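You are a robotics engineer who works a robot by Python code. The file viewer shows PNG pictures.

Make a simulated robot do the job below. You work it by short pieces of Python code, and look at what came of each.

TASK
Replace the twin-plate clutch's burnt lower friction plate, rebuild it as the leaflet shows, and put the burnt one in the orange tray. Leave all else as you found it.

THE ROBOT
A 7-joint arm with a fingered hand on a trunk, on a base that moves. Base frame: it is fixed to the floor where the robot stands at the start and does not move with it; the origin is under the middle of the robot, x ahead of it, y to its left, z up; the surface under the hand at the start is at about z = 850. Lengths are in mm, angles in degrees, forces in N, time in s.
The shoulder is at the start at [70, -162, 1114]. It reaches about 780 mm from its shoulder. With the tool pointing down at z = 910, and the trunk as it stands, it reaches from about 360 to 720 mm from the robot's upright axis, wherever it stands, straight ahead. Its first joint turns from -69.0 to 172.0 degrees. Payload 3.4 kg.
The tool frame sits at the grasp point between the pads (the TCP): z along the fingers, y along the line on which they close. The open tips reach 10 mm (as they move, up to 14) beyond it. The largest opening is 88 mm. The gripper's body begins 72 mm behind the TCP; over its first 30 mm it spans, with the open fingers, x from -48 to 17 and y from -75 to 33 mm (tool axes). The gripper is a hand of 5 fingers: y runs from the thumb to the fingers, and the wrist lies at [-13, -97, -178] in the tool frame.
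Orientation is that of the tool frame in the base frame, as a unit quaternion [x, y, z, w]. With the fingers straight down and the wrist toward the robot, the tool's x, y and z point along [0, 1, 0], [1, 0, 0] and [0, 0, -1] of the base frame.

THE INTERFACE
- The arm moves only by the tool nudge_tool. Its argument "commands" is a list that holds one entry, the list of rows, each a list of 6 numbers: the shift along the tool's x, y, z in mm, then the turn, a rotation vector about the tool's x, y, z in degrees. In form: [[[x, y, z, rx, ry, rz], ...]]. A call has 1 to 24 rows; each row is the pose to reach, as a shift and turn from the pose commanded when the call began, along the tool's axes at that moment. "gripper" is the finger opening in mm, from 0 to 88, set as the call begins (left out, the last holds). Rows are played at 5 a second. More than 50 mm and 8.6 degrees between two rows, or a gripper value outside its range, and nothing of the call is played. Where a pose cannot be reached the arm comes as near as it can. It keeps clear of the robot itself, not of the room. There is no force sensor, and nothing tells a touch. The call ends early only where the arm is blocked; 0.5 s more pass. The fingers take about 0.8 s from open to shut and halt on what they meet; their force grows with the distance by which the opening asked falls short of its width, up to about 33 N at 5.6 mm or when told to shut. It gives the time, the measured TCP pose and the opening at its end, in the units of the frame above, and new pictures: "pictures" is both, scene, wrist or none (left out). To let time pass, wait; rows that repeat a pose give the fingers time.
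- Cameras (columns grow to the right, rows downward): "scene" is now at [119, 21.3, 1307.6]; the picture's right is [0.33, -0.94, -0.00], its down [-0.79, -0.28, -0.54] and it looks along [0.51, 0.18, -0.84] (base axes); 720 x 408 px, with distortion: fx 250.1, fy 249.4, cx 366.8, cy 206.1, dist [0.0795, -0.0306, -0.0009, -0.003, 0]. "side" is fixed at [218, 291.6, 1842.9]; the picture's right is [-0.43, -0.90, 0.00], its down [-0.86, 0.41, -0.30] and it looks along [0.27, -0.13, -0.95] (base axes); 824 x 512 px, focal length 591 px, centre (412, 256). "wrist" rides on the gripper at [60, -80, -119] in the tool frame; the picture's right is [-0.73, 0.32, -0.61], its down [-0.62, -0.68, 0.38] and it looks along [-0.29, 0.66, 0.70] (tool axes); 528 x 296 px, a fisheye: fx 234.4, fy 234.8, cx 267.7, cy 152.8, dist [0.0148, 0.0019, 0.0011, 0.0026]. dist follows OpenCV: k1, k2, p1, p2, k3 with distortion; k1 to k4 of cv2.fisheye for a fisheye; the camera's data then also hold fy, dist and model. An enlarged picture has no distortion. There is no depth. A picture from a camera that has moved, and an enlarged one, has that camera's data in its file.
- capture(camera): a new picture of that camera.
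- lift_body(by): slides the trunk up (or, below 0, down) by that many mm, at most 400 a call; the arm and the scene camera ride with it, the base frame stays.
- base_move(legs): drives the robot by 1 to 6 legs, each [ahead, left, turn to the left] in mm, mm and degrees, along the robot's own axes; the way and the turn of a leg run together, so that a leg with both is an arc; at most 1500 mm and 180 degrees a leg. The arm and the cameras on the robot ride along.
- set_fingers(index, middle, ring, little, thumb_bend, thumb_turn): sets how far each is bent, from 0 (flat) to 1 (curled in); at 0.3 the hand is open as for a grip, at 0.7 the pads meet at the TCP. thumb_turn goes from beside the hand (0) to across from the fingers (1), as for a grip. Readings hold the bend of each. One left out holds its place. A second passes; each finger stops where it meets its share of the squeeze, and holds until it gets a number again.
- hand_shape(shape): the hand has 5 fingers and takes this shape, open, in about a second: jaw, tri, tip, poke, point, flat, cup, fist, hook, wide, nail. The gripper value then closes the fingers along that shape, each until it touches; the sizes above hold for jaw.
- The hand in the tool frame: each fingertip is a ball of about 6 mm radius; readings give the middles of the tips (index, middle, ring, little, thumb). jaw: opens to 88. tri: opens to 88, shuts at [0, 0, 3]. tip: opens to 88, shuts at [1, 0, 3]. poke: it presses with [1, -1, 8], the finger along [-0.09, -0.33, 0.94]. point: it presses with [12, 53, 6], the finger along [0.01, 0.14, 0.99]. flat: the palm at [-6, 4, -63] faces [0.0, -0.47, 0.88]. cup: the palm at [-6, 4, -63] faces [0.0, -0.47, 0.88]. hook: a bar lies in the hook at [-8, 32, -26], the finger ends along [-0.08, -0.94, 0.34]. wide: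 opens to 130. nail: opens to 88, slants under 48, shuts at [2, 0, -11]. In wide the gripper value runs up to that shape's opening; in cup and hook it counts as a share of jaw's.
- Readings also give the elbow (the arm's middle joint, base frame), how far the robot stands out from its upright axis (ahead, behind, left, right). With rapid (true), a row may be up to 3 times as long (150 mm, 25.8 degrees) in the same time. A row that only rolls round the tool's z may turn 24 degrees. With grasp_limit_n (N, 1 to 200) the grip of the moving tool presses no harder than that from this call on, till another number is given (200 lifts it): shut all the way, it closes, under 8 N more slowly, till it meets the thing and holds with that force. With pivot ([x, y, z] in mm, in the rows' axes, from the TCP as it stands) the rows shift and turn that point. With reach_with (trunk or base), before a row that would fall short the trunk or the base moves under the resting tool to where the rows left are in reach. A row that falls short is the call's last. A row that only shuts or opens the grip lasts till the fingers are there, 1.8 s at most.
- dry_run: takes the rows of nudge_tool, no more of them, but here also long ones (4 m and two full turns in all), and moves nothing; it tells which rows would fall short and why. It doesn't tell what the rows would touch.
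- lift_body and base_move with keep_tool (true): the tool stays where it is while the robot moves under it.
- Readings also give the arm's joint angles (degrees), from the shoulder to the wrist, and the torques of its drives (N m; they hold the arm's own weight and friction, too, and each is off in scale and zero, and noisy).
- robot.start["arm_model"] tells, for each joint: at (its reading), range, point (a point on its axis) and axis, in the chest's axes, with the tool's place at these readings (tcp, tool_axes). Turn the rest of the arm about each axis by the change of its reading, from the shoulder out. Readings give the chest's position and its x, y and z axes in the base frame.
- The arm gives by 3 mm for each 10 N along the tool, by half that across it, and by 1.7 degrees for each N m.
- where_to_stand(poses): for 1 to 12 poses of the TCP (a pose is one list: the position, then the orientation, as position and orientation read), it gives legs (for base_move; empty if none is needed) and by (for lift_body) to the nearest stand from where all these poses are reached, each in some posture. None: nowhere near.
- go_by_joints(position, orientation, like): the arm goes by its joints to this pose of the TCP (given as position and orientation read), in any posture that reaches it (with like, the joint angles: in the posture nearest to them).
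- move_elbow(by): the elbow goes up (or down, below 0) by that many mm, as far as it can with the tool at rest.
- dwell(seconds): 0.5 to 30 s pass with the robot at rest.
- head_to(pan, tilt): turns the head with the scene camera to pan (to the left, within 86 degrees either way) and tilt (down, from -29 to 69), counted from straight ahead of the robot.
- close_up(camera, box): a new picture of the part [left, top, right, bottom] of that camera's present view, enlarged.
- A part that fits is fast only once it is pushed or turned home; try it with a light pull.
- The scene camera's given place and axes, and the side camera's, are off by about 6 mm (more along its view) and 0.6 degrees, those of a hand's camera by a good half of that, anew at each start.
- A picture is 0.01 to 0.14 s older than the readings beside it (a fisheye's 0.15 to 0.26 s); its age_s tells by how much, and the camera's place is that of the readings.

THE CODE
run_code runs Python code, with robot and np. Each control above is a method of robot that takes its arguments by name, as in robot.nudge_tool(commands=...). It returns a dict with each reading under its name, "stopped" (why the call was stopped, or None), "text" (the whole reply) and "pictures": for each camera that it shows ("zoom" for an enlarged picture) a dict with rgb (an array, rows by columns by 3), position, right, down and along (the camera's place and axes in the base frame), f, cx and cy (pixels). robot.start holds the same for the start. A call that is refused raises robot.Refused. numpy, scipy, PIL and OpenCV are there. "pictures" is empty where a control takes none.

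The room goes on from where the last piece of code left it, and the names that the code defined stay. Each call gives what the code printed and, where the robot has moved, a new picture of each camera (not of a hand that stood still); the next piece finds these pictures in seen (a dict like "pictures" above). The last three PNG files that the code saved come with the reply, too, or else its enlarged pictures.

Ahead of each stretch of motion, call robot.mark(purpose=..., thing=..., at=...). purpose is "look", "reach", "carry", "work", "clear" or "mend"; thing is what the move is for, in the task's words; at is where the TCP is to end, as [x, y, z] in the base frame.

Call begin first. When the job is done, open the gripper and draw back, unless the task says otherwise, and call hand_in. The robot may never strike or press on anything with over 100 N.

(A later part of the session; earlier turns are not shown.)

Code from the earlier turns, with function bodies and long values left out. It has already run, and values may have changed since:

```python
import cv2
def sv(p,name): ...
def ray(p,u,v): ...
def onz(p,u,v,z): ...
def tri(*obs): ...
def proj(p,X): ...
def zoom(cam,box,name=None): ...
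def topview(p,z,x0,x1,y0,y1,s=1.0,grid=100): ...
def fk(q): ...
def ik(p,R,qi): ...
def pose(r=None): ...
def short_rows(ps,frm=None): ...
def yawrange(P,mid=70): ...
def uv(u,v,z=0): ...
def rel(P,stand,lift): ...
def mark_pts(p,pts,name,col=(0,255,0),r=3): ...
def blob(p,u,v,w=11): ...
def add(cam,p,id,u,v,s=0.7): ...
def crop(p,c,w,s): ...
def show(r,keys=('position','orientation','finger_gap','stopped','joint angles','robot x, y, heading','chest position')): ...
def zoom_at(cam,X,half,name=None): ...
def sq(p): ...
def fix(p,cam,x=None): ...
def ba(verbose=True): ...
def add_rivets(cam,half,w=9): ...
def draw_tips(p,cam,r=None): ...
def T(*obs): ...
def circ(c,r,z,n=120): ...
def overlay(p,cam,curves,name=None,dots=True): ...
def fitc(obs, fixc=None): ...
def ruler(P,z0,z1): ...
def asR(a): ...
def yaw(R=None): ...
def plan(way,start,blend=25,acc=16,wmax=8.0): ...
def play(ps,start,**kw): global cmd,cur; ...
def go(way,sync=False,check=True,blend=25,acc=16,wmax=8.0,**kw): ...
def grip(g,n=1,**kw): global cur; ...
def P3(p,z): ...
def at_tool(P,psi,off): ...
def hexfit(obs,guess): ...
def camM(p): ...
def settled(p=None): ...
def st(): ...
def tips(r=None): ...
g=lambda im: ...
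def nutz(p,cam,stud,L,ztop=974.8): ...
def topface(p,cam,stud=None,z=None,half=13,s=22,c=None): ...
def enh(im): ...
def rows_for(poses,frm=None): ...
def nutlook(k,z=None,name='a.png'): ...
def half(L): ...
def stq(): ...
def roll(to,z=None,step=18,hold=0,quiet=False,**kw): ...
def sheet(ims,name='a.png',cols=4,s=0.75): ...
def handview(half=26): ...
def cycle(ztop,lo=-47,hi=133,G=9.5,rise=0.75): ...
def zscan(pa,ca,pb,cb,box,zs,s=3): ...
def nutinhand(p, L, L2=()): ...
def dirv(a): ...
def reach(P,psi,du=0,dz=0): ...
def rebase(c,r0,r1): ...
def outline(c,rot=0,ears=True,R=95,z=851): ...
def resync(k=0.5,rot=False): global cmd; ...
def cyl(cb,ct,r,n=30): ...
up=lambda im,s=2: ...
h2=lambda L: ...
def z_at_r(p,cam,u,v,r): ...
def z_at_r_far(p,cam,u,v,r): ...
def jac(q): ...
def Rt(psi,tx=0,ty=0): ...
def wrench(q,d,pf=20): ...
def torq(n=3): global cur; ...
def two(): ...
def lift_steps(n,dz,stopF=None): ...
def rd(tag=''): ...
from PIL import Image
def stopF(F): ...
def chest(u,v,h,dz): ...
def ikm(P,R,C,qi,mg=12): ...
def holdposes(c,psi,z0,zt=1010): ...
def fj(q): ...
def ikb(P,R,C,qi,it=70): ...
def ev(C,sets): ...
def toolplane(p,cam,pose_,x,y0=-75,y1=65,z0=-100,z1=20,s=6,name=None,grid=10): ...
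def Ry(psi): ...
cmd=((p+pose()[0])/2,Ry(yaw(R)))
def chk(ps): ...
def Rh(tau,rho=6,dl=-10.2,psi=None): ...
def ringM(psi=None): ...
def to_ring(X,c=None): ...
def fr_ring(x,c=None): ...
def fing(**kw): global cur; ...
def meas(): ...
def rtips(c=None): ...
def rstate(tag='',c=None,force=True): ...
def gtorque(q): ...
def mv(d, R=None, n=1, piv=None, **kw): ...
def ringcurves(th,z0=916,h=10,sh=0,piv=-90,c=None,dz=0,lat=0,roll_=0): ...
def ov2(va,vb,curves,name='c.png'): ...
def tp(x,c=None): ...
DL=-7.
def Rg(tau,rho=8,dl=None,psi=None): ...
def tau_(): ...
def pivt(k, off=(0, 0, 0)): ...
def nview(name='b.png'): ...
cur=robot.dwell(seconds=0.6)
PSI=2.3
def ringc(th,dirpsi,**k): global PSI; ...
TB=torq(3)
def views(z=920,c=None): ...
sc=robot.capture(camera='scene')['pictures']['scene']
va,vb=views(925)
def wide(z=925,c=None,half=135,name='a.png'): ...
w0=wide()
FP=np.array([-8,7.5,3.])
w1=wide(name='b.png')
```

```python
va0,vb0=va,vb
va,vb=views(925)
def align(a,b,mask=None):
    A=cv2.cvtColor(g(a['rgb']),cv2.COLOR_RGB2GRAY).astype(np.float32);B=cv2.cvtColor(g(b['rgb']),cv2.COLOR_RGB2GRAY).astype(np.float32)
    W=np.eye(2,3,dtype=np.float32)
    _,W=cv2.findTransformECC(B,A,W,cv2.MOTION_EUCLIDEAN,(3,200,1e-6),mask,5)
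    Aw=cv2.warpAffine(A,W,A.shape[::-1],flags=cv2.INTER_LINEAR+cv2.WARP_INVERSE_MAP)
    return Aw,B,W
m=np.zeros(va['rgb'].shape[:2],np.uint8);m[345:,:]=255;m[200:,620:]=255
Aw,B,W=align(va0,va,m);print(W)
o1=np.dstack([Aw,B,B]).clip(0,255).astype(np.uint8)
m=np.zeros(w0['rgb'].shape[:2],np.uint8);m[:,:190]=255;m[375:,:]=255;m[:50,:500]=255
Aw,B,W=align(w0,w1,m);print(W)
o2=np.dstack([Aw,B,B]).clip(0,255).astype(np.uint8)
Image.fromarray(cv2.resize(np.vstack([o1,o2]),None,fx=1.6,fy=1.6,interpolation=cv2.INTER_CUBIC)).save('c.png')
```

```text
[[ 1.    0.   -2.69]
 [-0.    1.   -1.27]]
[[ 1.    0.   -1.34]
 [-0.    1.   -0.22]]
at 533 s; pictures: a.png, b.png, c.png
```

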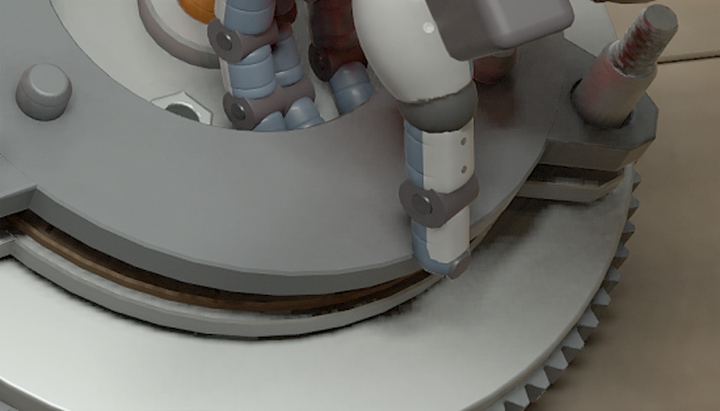

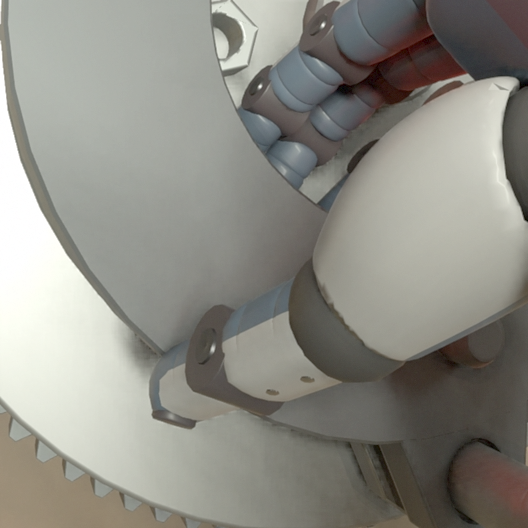

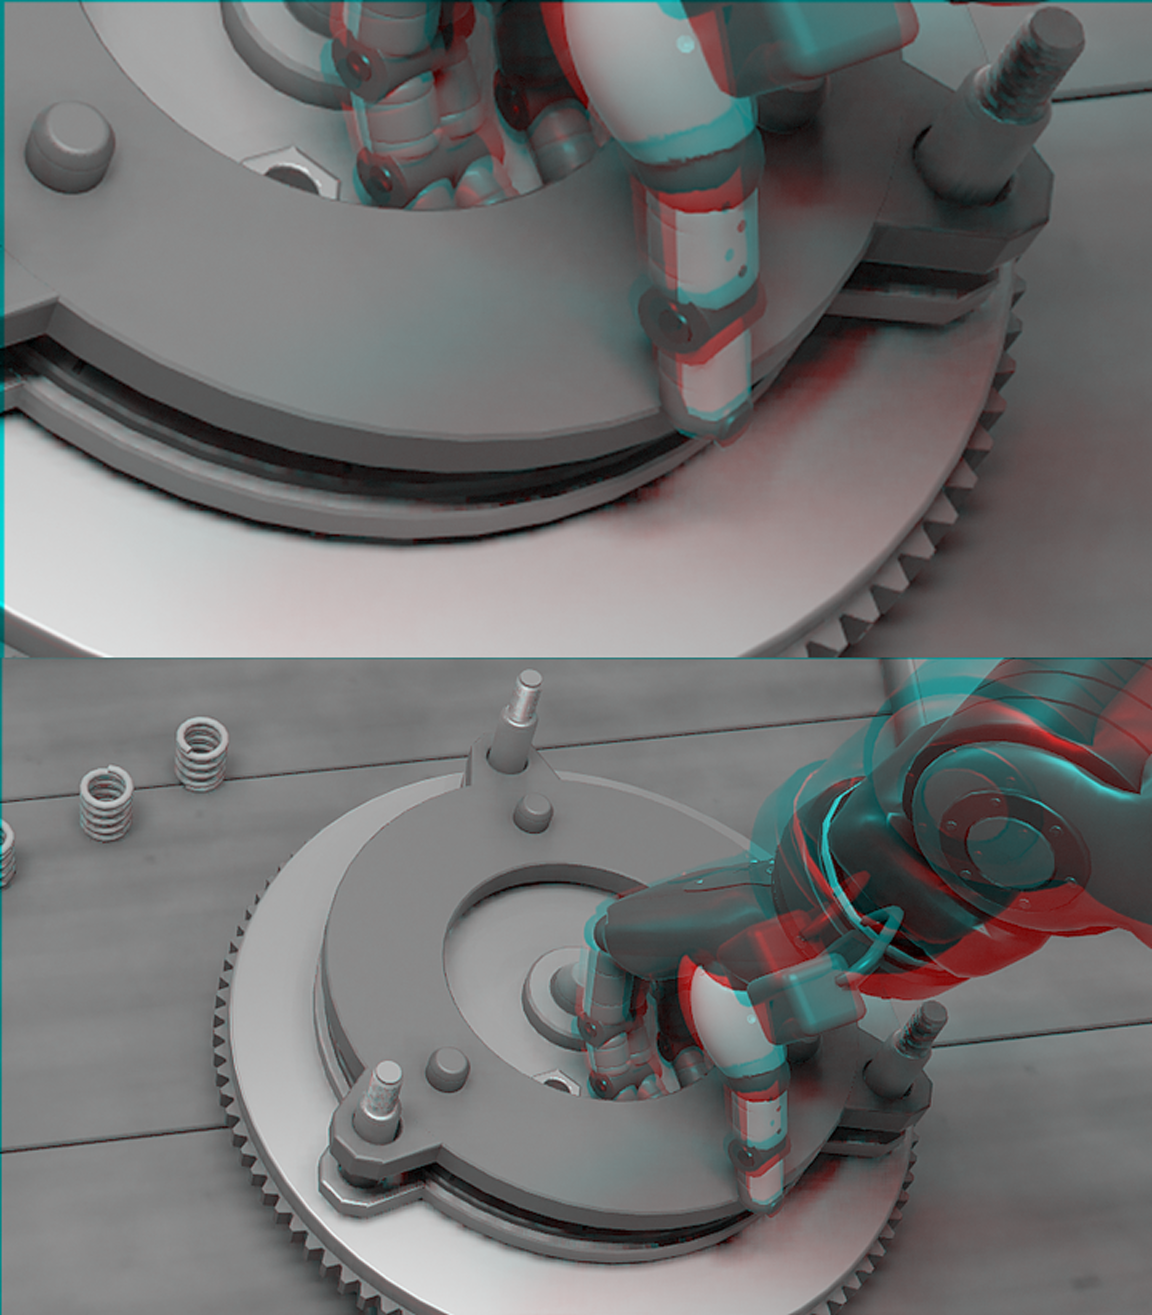

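```python
def cmpv(va0,va,w0,w1,name='c.png'):
    m=np.zeros(va['rgb'].shape[:2],np.uint8);m[345:,:]=255;m[260:,620:]=255
    Aw,B,W=align(va0,va,m)
    o1=np.dstack([Aw,B,B]).clip(0,255).astype(np.uint8)
    m=np.zeros(w0['rgb'].shape[:2],np.uint8);m[:,:190]=255;m[375:,:]=255;m[:50,:280]=255
    Aw,B,W=align(w0,w1,m)
    o2=np.dstack([Aw,B,B]).clip(0,255).astype(np.uint8)
    Image.fromarray(cv2.resize(np.vstack([o1,o2]),None,fx=1.4,fy=1.4,interpolation=cv2.INTER_CUBIC)).save(name)
mv([0,0,3],Rg(16.5,8),3,FP)
rstate('s2')
w2=wide(name='c.png');va,vb=views(925)
cmpv(va0,va,w0,w2)
```

```text
s2 t534.3 tau/rho/dl [17.8  7.7 -7.1] err [-0.6  1.7 -4.3] F(out,left,up) [ 1.6 -4.6 11.7]
   tips [[np.float64(49.2), np.float64(14.1), np.float64(922.4)], [np.float64(50.8), np.float64(2.1), np.float64(921.7)], [np.float64(47.8), np.float64(-15.3), np.float64(922.9)], [np.float64(97.7), np.float64(-2.5), np.float64(937.0)]] tool [[4.8, 12.0, 4.0], [-7.0, 9.3, 3.5], [-24.1, 9.6, -0.9], [-5.4, -40.3, 2.7]]
at 534 s; pictures: scene, wrist, side, a.png, b.png, c.png
```

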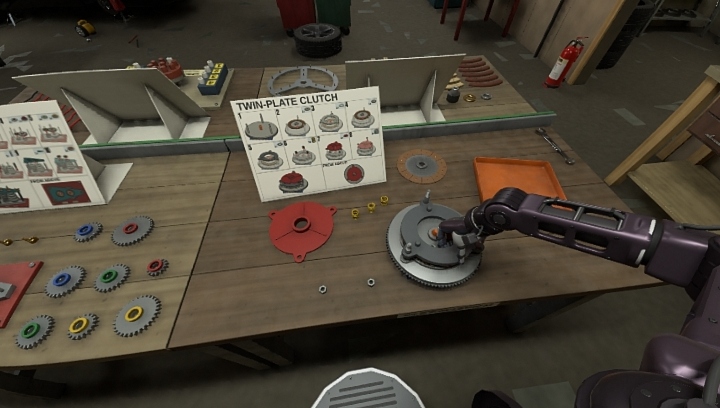

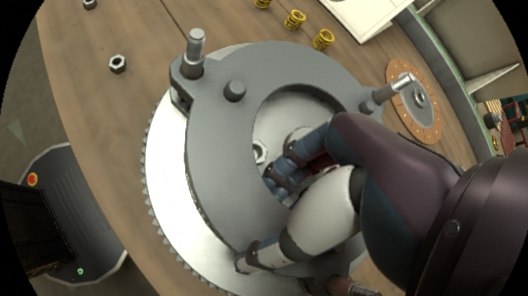

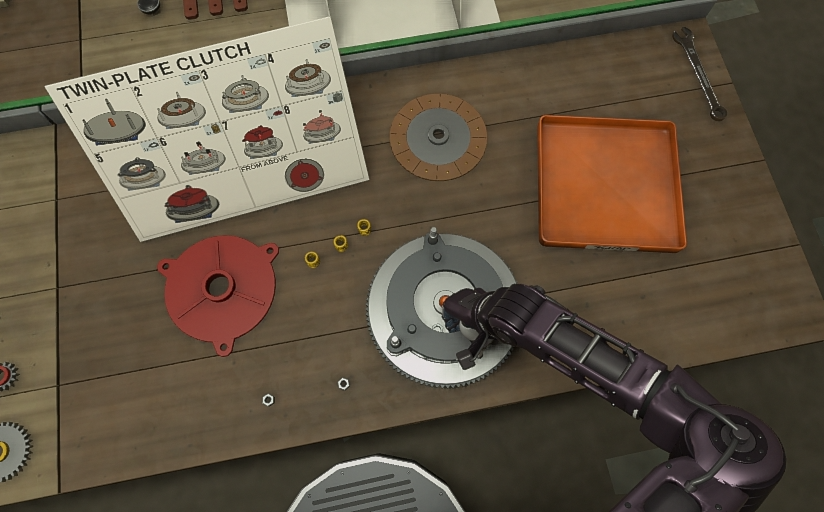

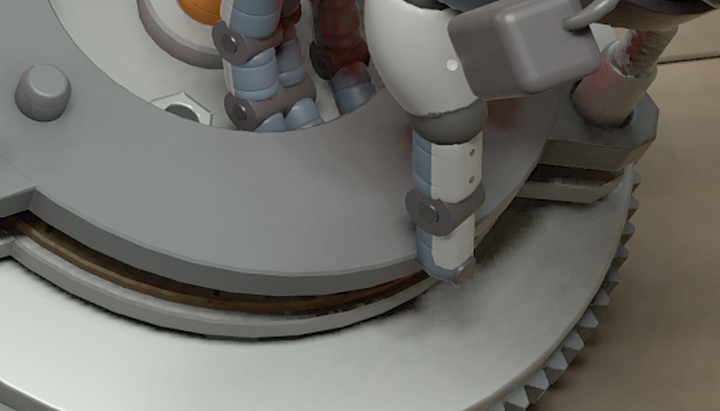

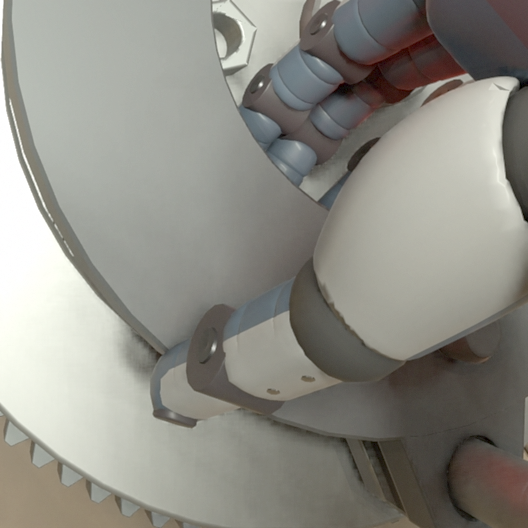

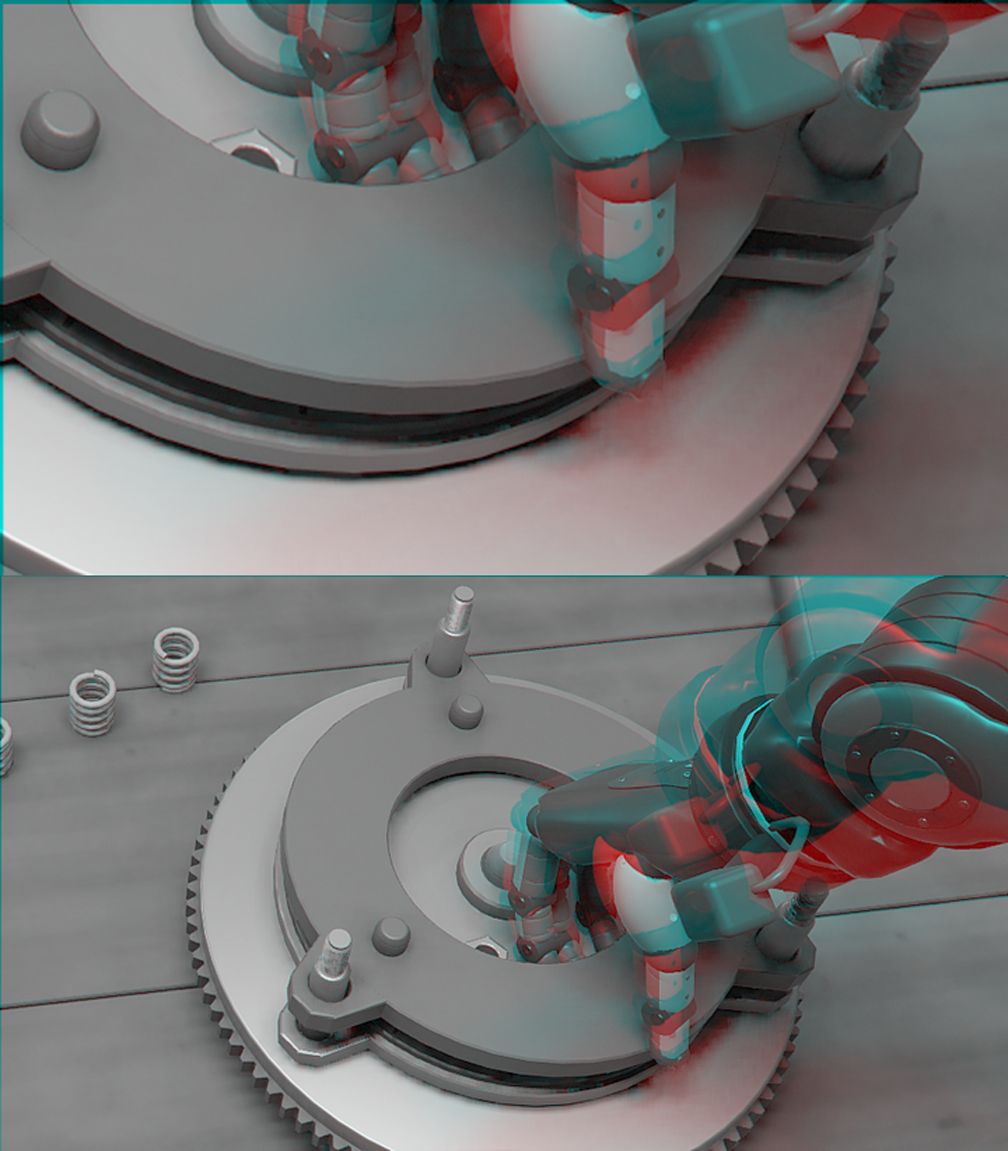

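```python
def ray_(v_,cam,u,v):
    q=fix(v_,cam);d=np.array(q['along'])+np.array(q['right'])*(u-q['cx'])/q['f']+np.array(q['down'])*(v-q['cy'])/q['f']
    return np.array(q['position'],float),d/np.linalg.norm(d)
def tri2(rs):
    A=sum(np.eye(3)-np.outer(d,d) for o,d in rs);b=sum((np.eye(3)-np.outer(d,d))@o for o,d in rs);X=np.linalg.solve(A,b)
    return X,[np.linalg.norm(np.cross(X-o,d)).round(2) for o,d in rs]
pm,Rm=meas()
for nm,a,b in(('idxDIP',(239,110),(256,85)),('idxPIP',(229,43),(318,22)),('thIP',(429,213),(208,345)),('thdot1',(472,153),(308,378)),('thdot2',(472,179),(273,391))):
    X,e=tri2([ray_(va,'scene',*a),ray_(vb,'wrist',*b)]);print(nm,to_ring(X).round(1),(Rm.T@(X-pm)).round(1),e)
print(np.array(cur['joint torques'])-gtorque(cur['joint angles']),TB)
def wr2(q,d):
    J=jac(np.array(q,float));W=np.array([1/.8,1/.8,1/.6,1/.5,1/.12,1/.12,1/.04])
    A=np.vstack([J*W[:,None],np.diag([1/20,1/20,1/50,1/1.5,1/1.,1/.5])]);b=np.r_[np.array(d)*W,np.zeros(6)]
    return np.linalg.lstsq(A,b,rcond=None)[0]
w=wr2(cur['joint angles'],np.array(cur['joint torques'])-gtorque(cur['joint angles']));print(w.round(2),((Rm@w[:3])@ringM()).round(1),((Rm@w[3:])@ringM()).round(2))
```

```text
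idxDIP [ 38.5  19.  929.9] [10.  20.6 -5.7] [np.float64(0.99), np.float64(0.99)]
idxPIP [ 26.5  19.4 948.7] [ 12.6  26.6 -27. ] [np.float64(0.26), np.float64(0.26)]
thIP [ 92.3   5.4 957.3] [  5.3 -40.1 -17.1] [np.float64(0.53), np.float64(0.53)]
thdot1 [ 89.3  -2.5 978.3] [  0.8 -44.2 -38.8] [np.float64(0.54), np.float64(0.54)]
thdot2 [ 93.   -2.2 971.2] [  0.2 -45.7 -31. ] [np.float64(0.46), np.float64(0.46)]
[ 2.69  4.21  3.38 -0.05 -0.35  0.15 -0.09] [ 8.32  4.17  5.35  0.78  0.13  0.21 -0.03]
[ -2.3   -9.82 -10.77  -0.97  -0.03   0.01] [ 5.9 -4.9 12.6] [-0.04 -0.96 -0.16]
at 534 s; pictures: none, as the robot has not moved
```

```python
robot.mark(purpose='mend',thing='pressure ring',at=[float(x) for x in cmd[0]+[0,0,-6]])
mv([0,0,-6],Rg(26.5,8),5,FP)
rstate('back')
fing(index=0.9,middle=0.9,ring=0.9,thumb_bend=0.72)
rstate('closed')
w2=wide(name='c.png');va,vb=views(925)
cmpv(va0,va,w0,w2)
```

```text
back t535.9 tau/rho/dl [27.2  7.8 -7.2] err [-6.6  0.9  3. ] F(out,left,up) [ 5.9  0.5 -3.7]
   tips [[np.float64(46.4), np.float64(12.3), np.float64(927.1)], [np.float64(47.7), np.float64(0.9), np.float64(926.2)], [np.float64(45.1), np.float64(-16.3), np.float64(925.8)], [np.float64(79.0), np.float64(-3.9), np.float64(938.0)]] tool [[4.7, 7.4, 2.0], [-6.6, 5.2, 1.8], [-23.7, 5.6, -1.4], [-7.7, -28.4, 4.9]]
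537.3 bend [0.72, 0.73, 0.73, 1.0, 0.49, 1.0] tips [[4.9, 4.7, 0.4], [-9.5, 1.0, -1.4], [-20.4, 1.0, -5.4], [1.0, -31.2, 0.7]] None
closed t537.3 tau/rho/dl [26.3  7.6 -7.4] err [-9.9  1.1  2.7] F(out,left,up) [14.9 -2.   2.2]
   tips [[np.float64(44.8), np.float64(12.2), np.float64(929.5)], [np.float64(46.5), np.float64(-2.6), np.float64(930.1)], [np.float64(44.2), np.float64(-13.9), np.float64(931.8)], [np.float64(76.9), np.float64(3.9), np.float64(943.7)]] tool [[4.9, 4.7, 0.4], [-9.5, 1.0, -1.4], [-20.4, 1.0, -5.4], [1.0, -31.2, 0.7]]
at 537 s; pictures: scene, wrist, side, a.png, b.png, c.png
```

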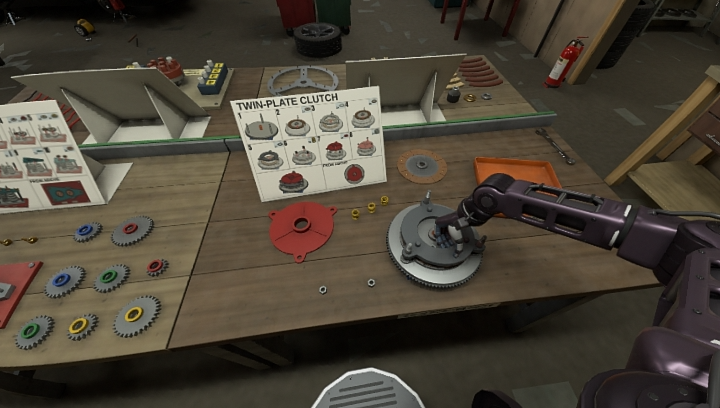

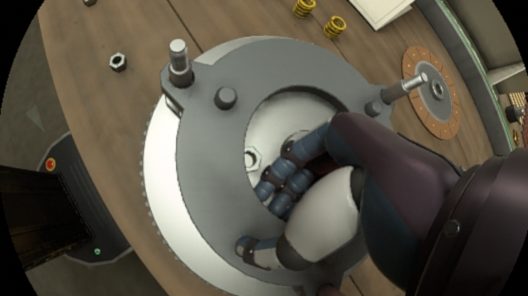

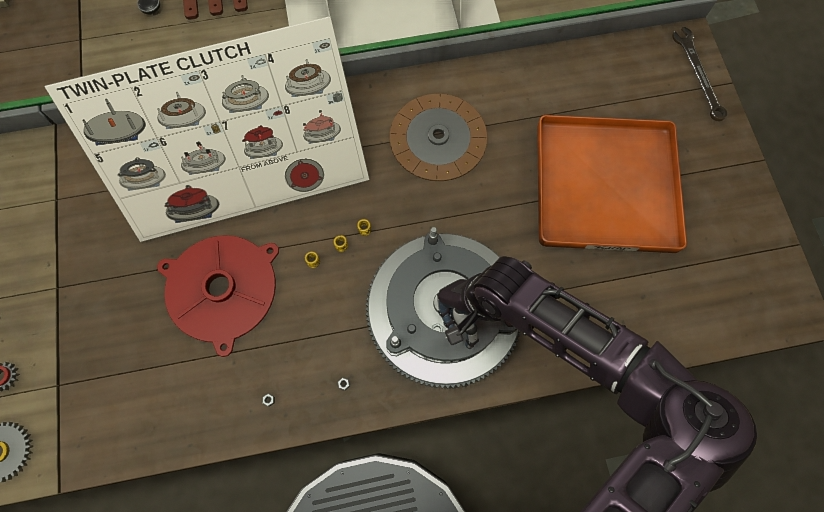

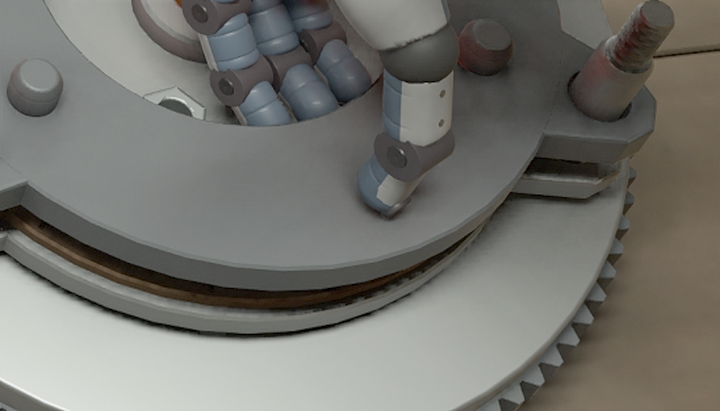

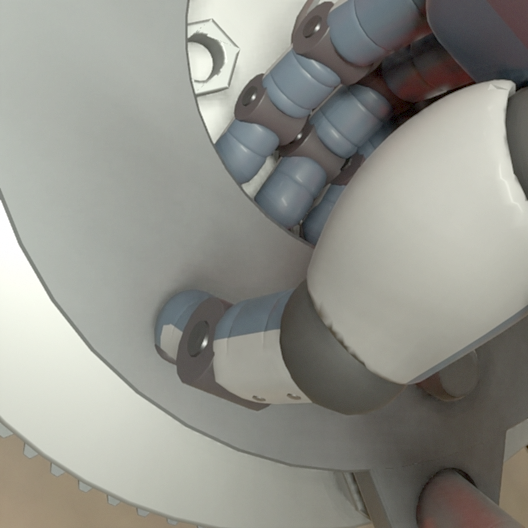

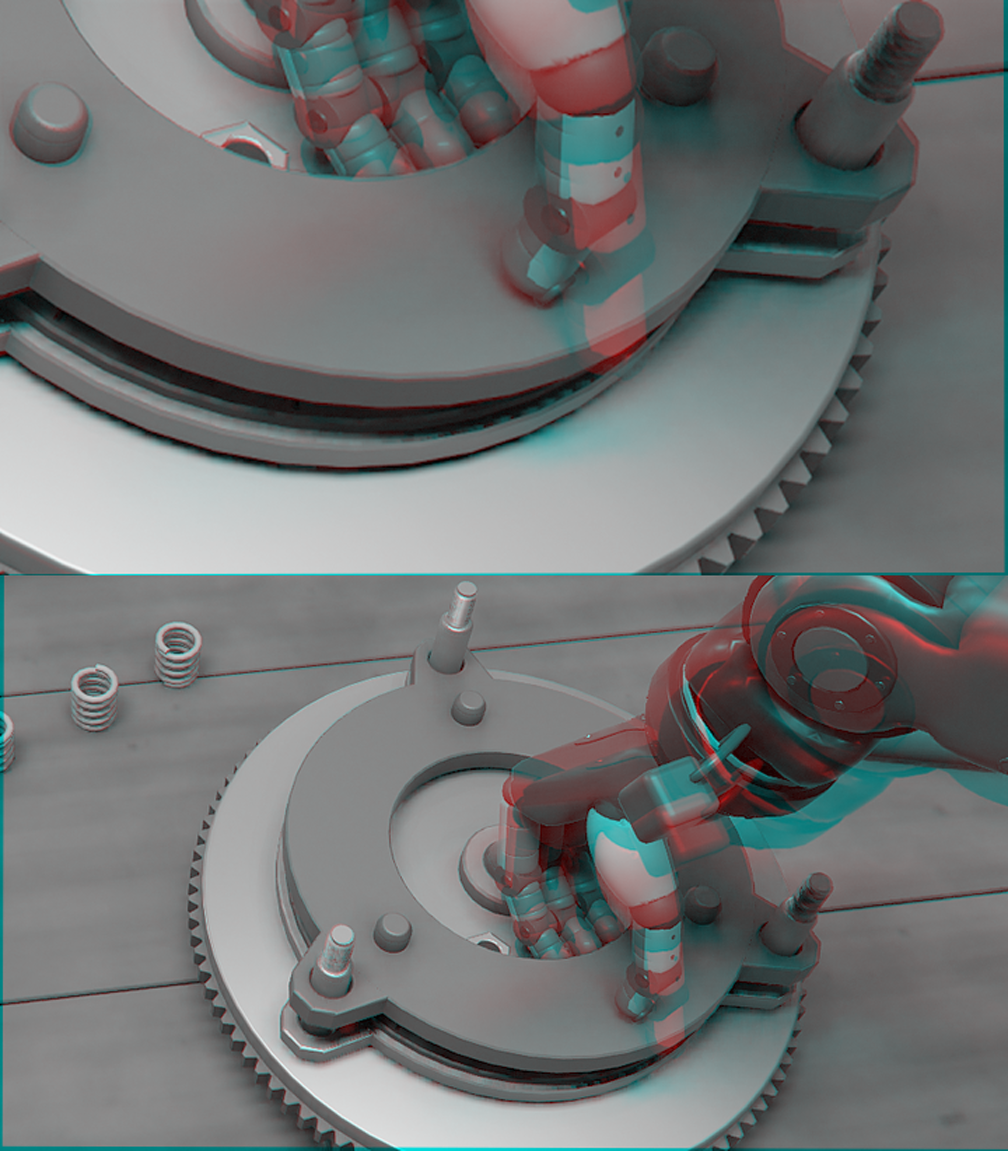

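```python
for nm,a,b in(('idxDIP',(226,87),(251,99)),('idxPIP',(201,14),(316,29)),('thIP',(397,158),(199,339)),('thtip',(381,190),(186,322))):
    pm,Rm=meas();X,e=tri2([ray_(va,'scene',*a),ray_(vb,'wrist',*b)]);print(nm,to_ring(X).round(1),(Rm.T@(X-pm)).round(1),e)
FP2=np.array([-8,2,-1.5])
print('FP2 cmd',to_ring(cmd[0]+cmd[1]@FP2))
def poseat(x,R,P): return (fr_ring(x)-R@np.array(P,float),R)
for ta in (30,33,36,39):
    print(ta,chk([poseat([60,-1,920],Rg(ta,8),FP2)]))
for z in (930,960,990):
    print(z,chk([poseat([56,-1,z],Rg(27,8),FP2)]))
```

```text
idxDIP [ 31.5  17.4 929.4] [ 9.2 17.4 -4.8] [np.float64(0.51), np.float64(0.51)]
idxPIP [ 14.2  18.  943.9] [ 11.4  26.7 -25.1] [np.float64(1.34), np.float64(1.34)]
thIP [ 77.1   3.3 956.3] [  2.6 -36.8 -10.4] [np.float64(0.23), np.float64(0.23)]
thtip [ 77.4   1.8 937.7] [ -2.  -29.3   6. ] [np.float64(0.07), np.float64(0.07)]
FP2 cmd [ 55.66  -2.2  927.28]
30 ok
33 ok
36 ok
39 ok
930 ok
960 ok
990 ok
at 537 s; pictures: scene, wrist, side
```

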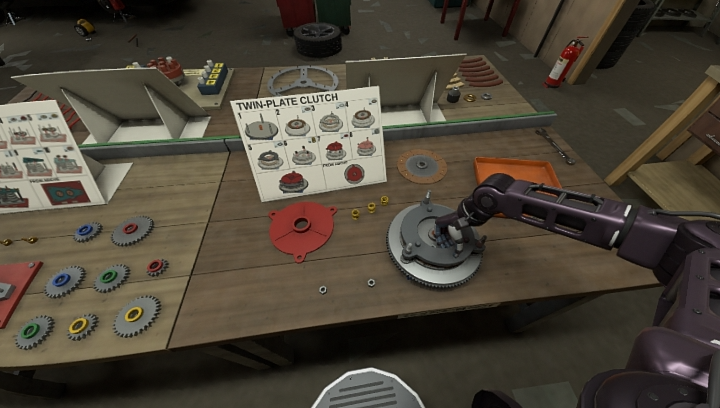

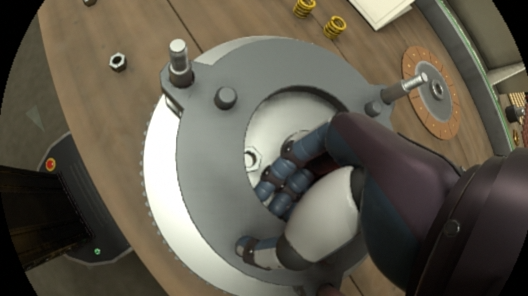

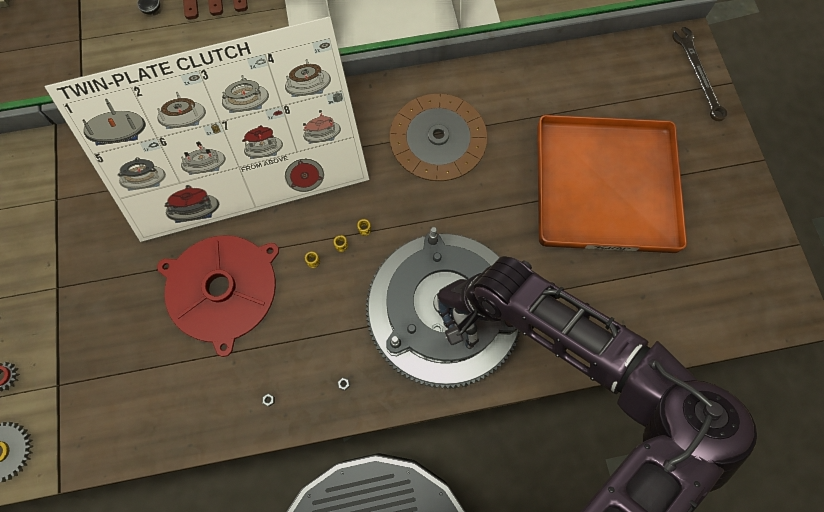

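```python
robot.mark(purpose='mend',thing='pressure ring',at=[float(x) for x in cmd[0]+ringM()@[3,0,-9]])
fing(index=0.71,middle=0.725,ring=0.725,thumb_bend=0.2)
rstate('open')
mv([0,0,-9],Rg(26.5,8),4,FP2)
rstate('down')
va,vb=views(925)
ov2(va,vb,ringc(4.2,-35))
```

```text
538.6 bend [0.72, 0.73, 0.73, 1.0, 0.22, 0.99] tips [[7.0, 2.9, 0.2], [-9.0, 0.8, -0.2], [-20.4, 1.0, -5.4], [-3.1, -56.1, -1.1]] None
open t538.6 tau/rho/dl [25.9  7.5 -7.1] err [-9.4 -0.6  0.8] F(out,left,up) [15.7  0.5  5.7]
   tips [[np.float64(47.0), np.float64(12.3), np.float64(928.8)], [np.float64(47.8), np.float64(-3.8), np.float64(927.3)], [np.float64(44.8), np.float64(-15.6), np.float64(929.9)], [np.float64(99.0), np.float64(-5.1), np.float64(952.9)]] tool [[7.0, 2.9, 0.2], [-9.0, 0.8, -0.2], [-20.4, 1.0, -5.4], [-3.1, -56.1, -1.1]]
down t540.0 tau/rho/dl [25.5  7.6 -6.8] err [-8.1 -1.7  4.7] F(out,left,up) [11.   3.3 -5.9]
   tips [[np.float64(44.5), np.float64(11.1), np.float64(920.9)], [np.float64(49.3), np.float64(-5.4), np.float64(924.3)], [np.float64(45.1), np.float64(-16.9), np.float64(922.0)], [np.float64(100.4), np.float64(-5.8), np.float64(947.6)]] tool [[6.3, 7.4, 1.1], [-9.2, -0.3, -2.0], [-21.1, 3.1, -3.3], [-3.1, -56.1, -1.1]]
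at 540 s; pictures: scene, wrist, side, a.png, b.png, c.png
```

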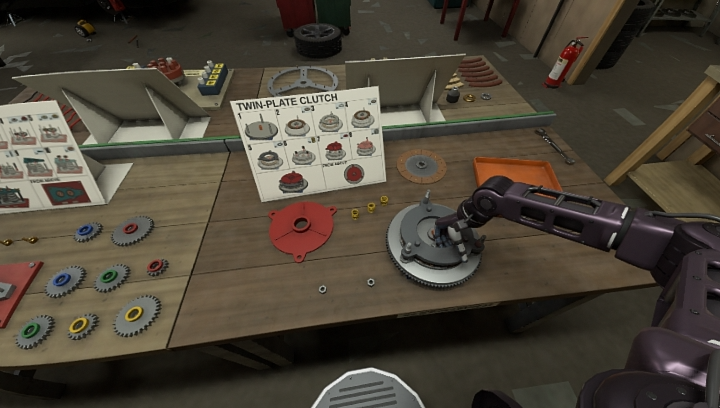

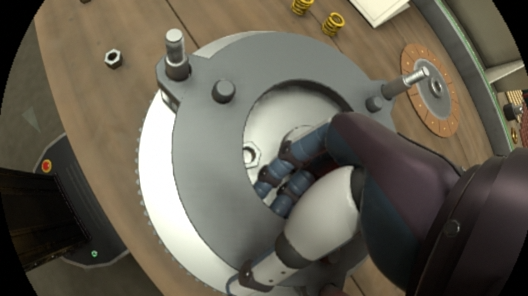

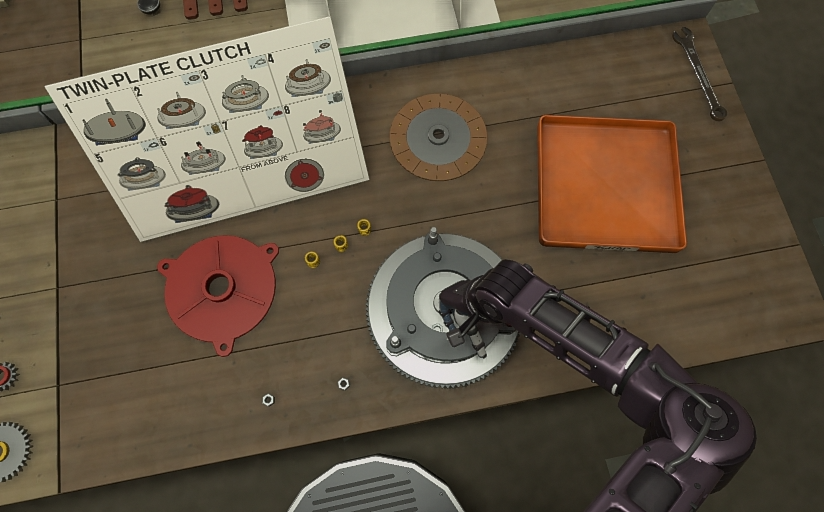

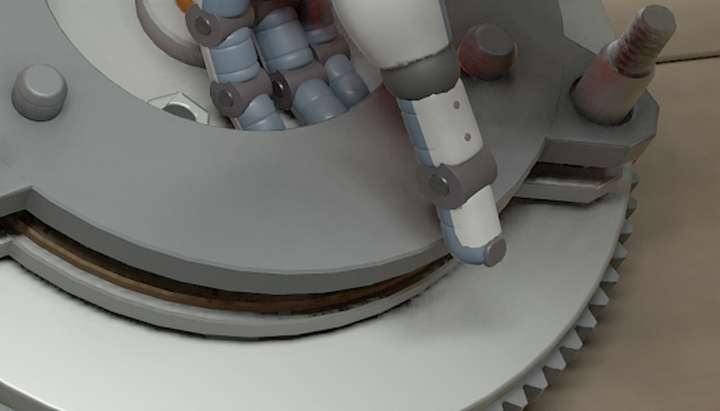

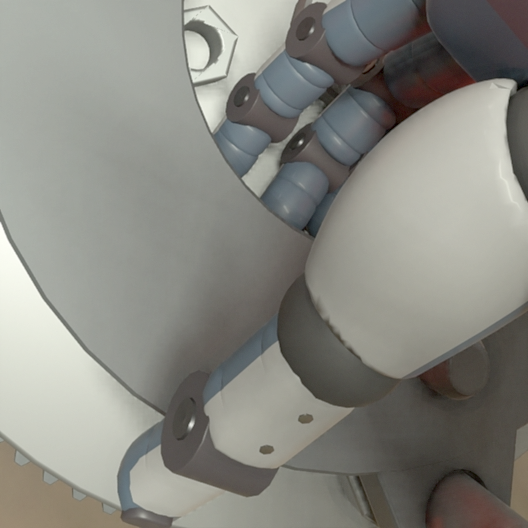

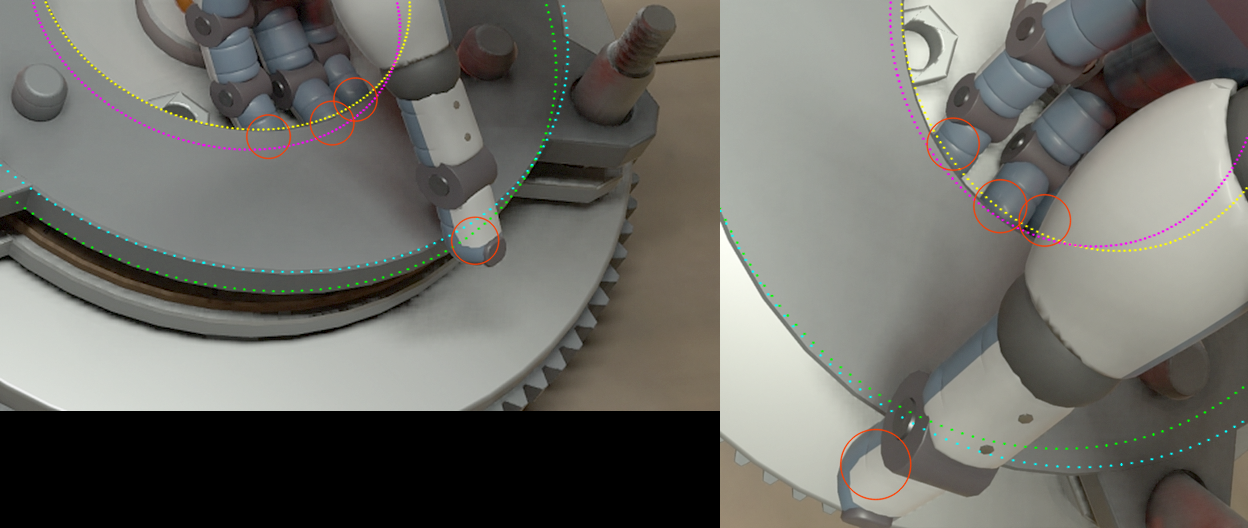

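```python
fing(middle=0.69)
rstate('mid')
va,vb=views(925)
ov2(va,vb,ringc(4.2,-35))
```

```text
541.3 bend [0.72, 0.71, 0.72, 1.0, 0.2, 0.99] tips [[4.2, 4.3, -0.8], [-9.9, 3.1, 1.8], [-25.6, 1.8, -3.2], [-3.1, -56.1, -1.1]] None
mid t541.3 tau/rho/dl [25.8  7.5 -7.1] err [-4.5  1.   3.9] F(out,left,up) [ 4.7 -0.5 -5.5]
   tips [[np.float64(50.0), np.float64(11.1), np.float64(922.8)], [np.float64(51.4), np.float64(-2.5), np.float64(918.6)], [np.float64(49.6), np.float64(-18.8), np.float64(920.9)], [np.float64(103.9), np.float64(-3.5), np.float64(947.0)]] tool [[4.2, 4.3, -0.8], [-9.9, 3.1, 1.8], [-25.6, 1.8, -3.2], [-3.1, -56.1, -1.1]]
at 541 s; pictures: scene, wrist, side, a.png, b.png, c.png
```

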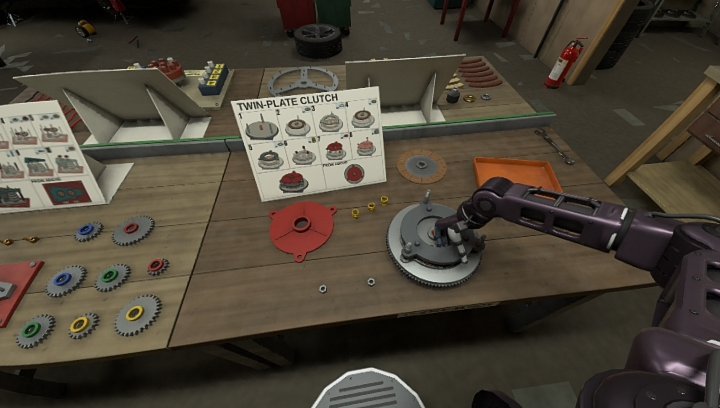

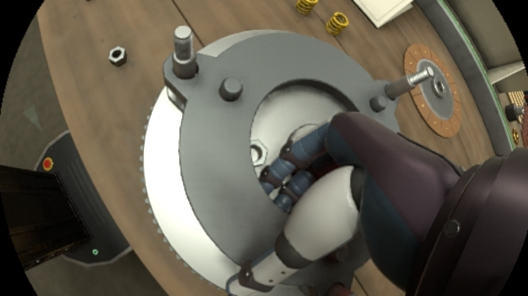

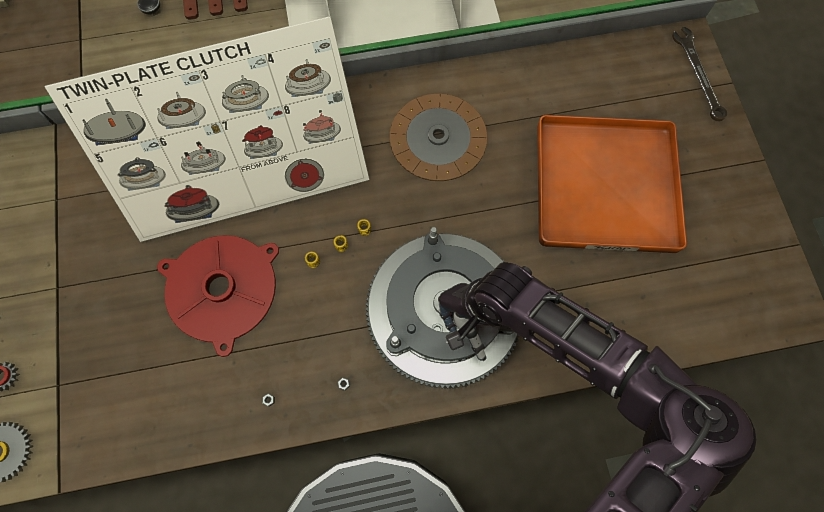

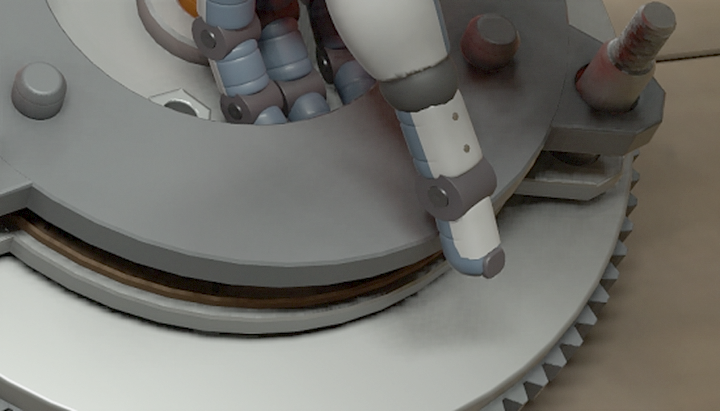

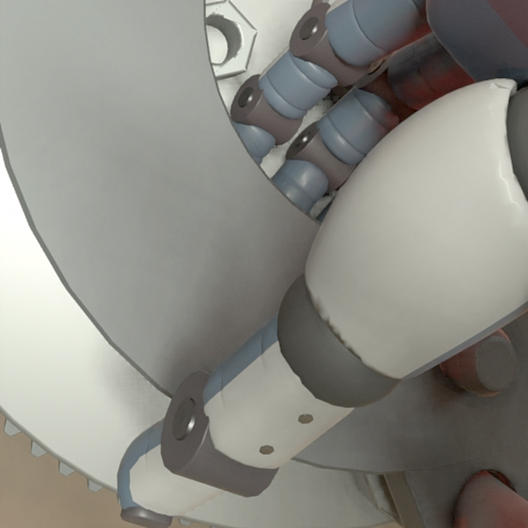

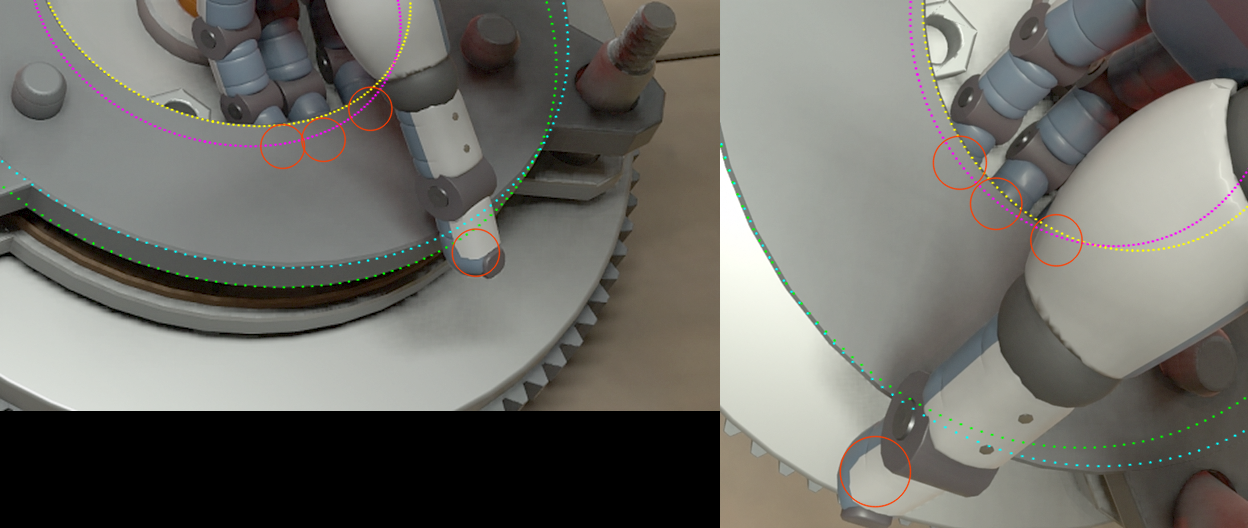

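```python
robot.mark(purpose='reach',thing='pressure ring',at=[float(x) for x in cmd[0]+ringM()@[7,0,4]])
mv([7,0,4],Rg(28,8),4,FP2)
rstate('deep')
w2=wide(name='c.png');va,vb=views(925)
ov2(va,vb,ringc(4.8,-10))
```

```text
deep t542.7 tau/rho/dl [27.2  7.7 -7.1] err [-7.2  0.3  3.6] F(out,left,up) [ 9.6 -1.6 -2.3]
   tips [[np.float64(53.2), np.float64(9.7), np.float64(922.8)], [np.float64(52.2), np.float64(-2.7), np.float64(919.0)], [np.float64(52.1), np.float64(-14.6), np.float64(924.8)], [np.float64(107.5), np.float64(-4.1), np.float64(952.0)]] tool [[2.7, 6.7, 1.8], [-10.2, 7.8, 3.1], [-20.9, 3.9, -3.7], [-3.1, -56.1, -1.1]]
at 543 s; pictures: scene, wrist, side, a.png, b.png, c.png
```

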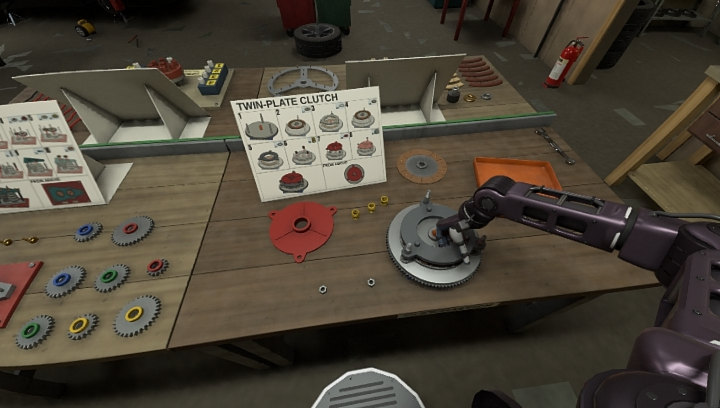

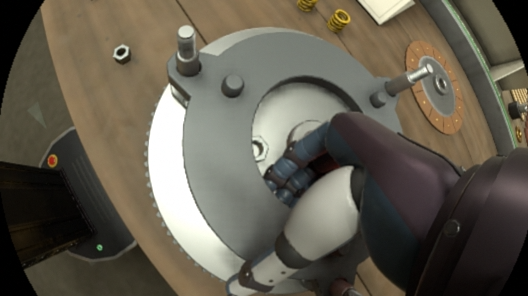

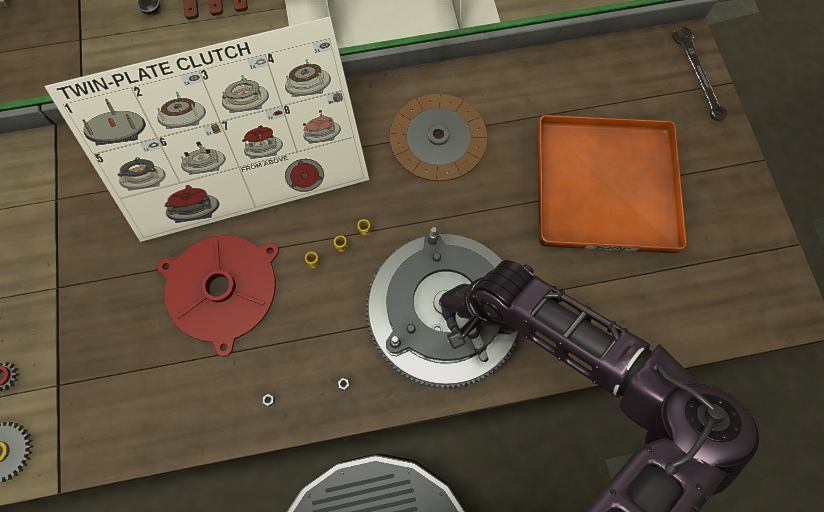

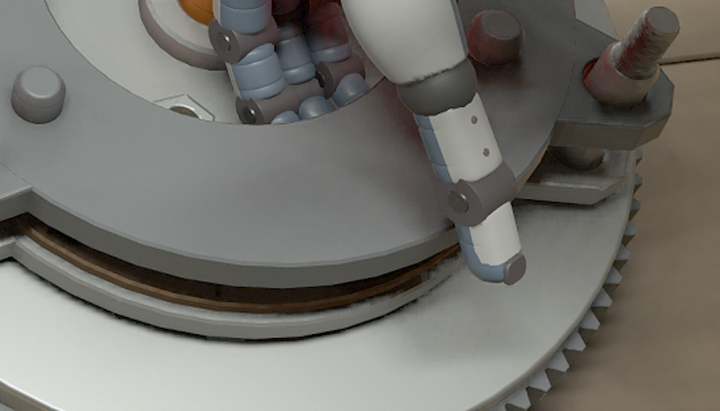

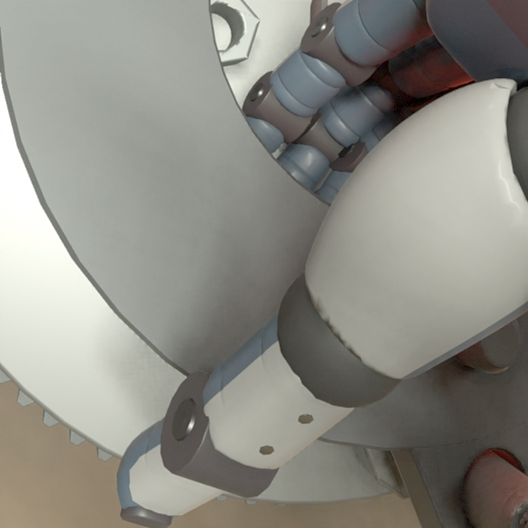

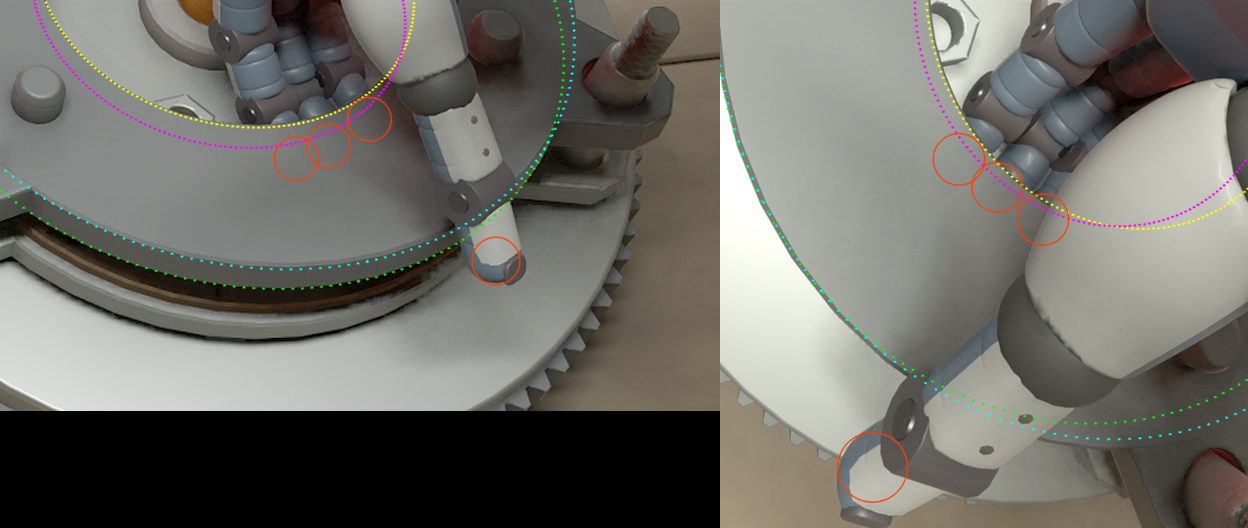

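```python
fing(middle=0.73)
rstate('m')
mv([2,0,4],Rg(29,8),3,FP2)
rstate('deep2')
va,vb=views(925)
ov2(va,vb,ringc(4.8,-10))
```

```text
544.0 bend [0.72, 0.73, 0.72, 1.0, 0.19, 0.99] tips [[5.7, 4.9, 0.3], [-8.7, -1.2, -0.6], [-20.9, 0.6, -3.4], [-3.1, -56.1, -1.1]] None
m t544.0 tau/rho/dl [27.9  7.5 -6.9] err [-2.3 -1.8 -1.6] F(out,left,up) [2.4 2.1 6.9]
   tips [[np.float64(59.2), np.float64(10.1), np.float64(920.2)], [np.float64(63.6), np.float64(-5.0), np.float64(921.3)], [np.float64(60.1), np.float64(-17.1), np.float64(920.8)], [np.float64(112.1), np.float64(-6.1), np.float64(947.4)]] tool [[5.7, 4.9, 0.3], [-8.7, -1.2, -0.6], [-20.9, 0.6, -3.4], [-3.1, -56.1, -1.1]]
deep2 t545.2 tau/rho/dl [28.9  7.7 -6.6] err [-3.3 -1.3 -3.6] F(out,left,up) [ 4.4  2.2 10.3]
   tips [[np.float64(59.3), np.float64(9.7), np.float64(921.2)], [np.float64(63.1), np.float64(-5.3), np.float64(923.7)], [np.float64(56.9), np.float64(-15.1), np.float64(920.0)], [np.float64(112.8), np.float64(-5.3), np.float64(950.4)]] tool [[4.7, 6.1, 0.6], [-9.5, -0.1, -1.7], [-20.0, 5.9, -2.8], [-3.1, -56.1, -1.1]]
at 545 s; pictures: scene, wrist, side, a.png, b.png, c.png
```

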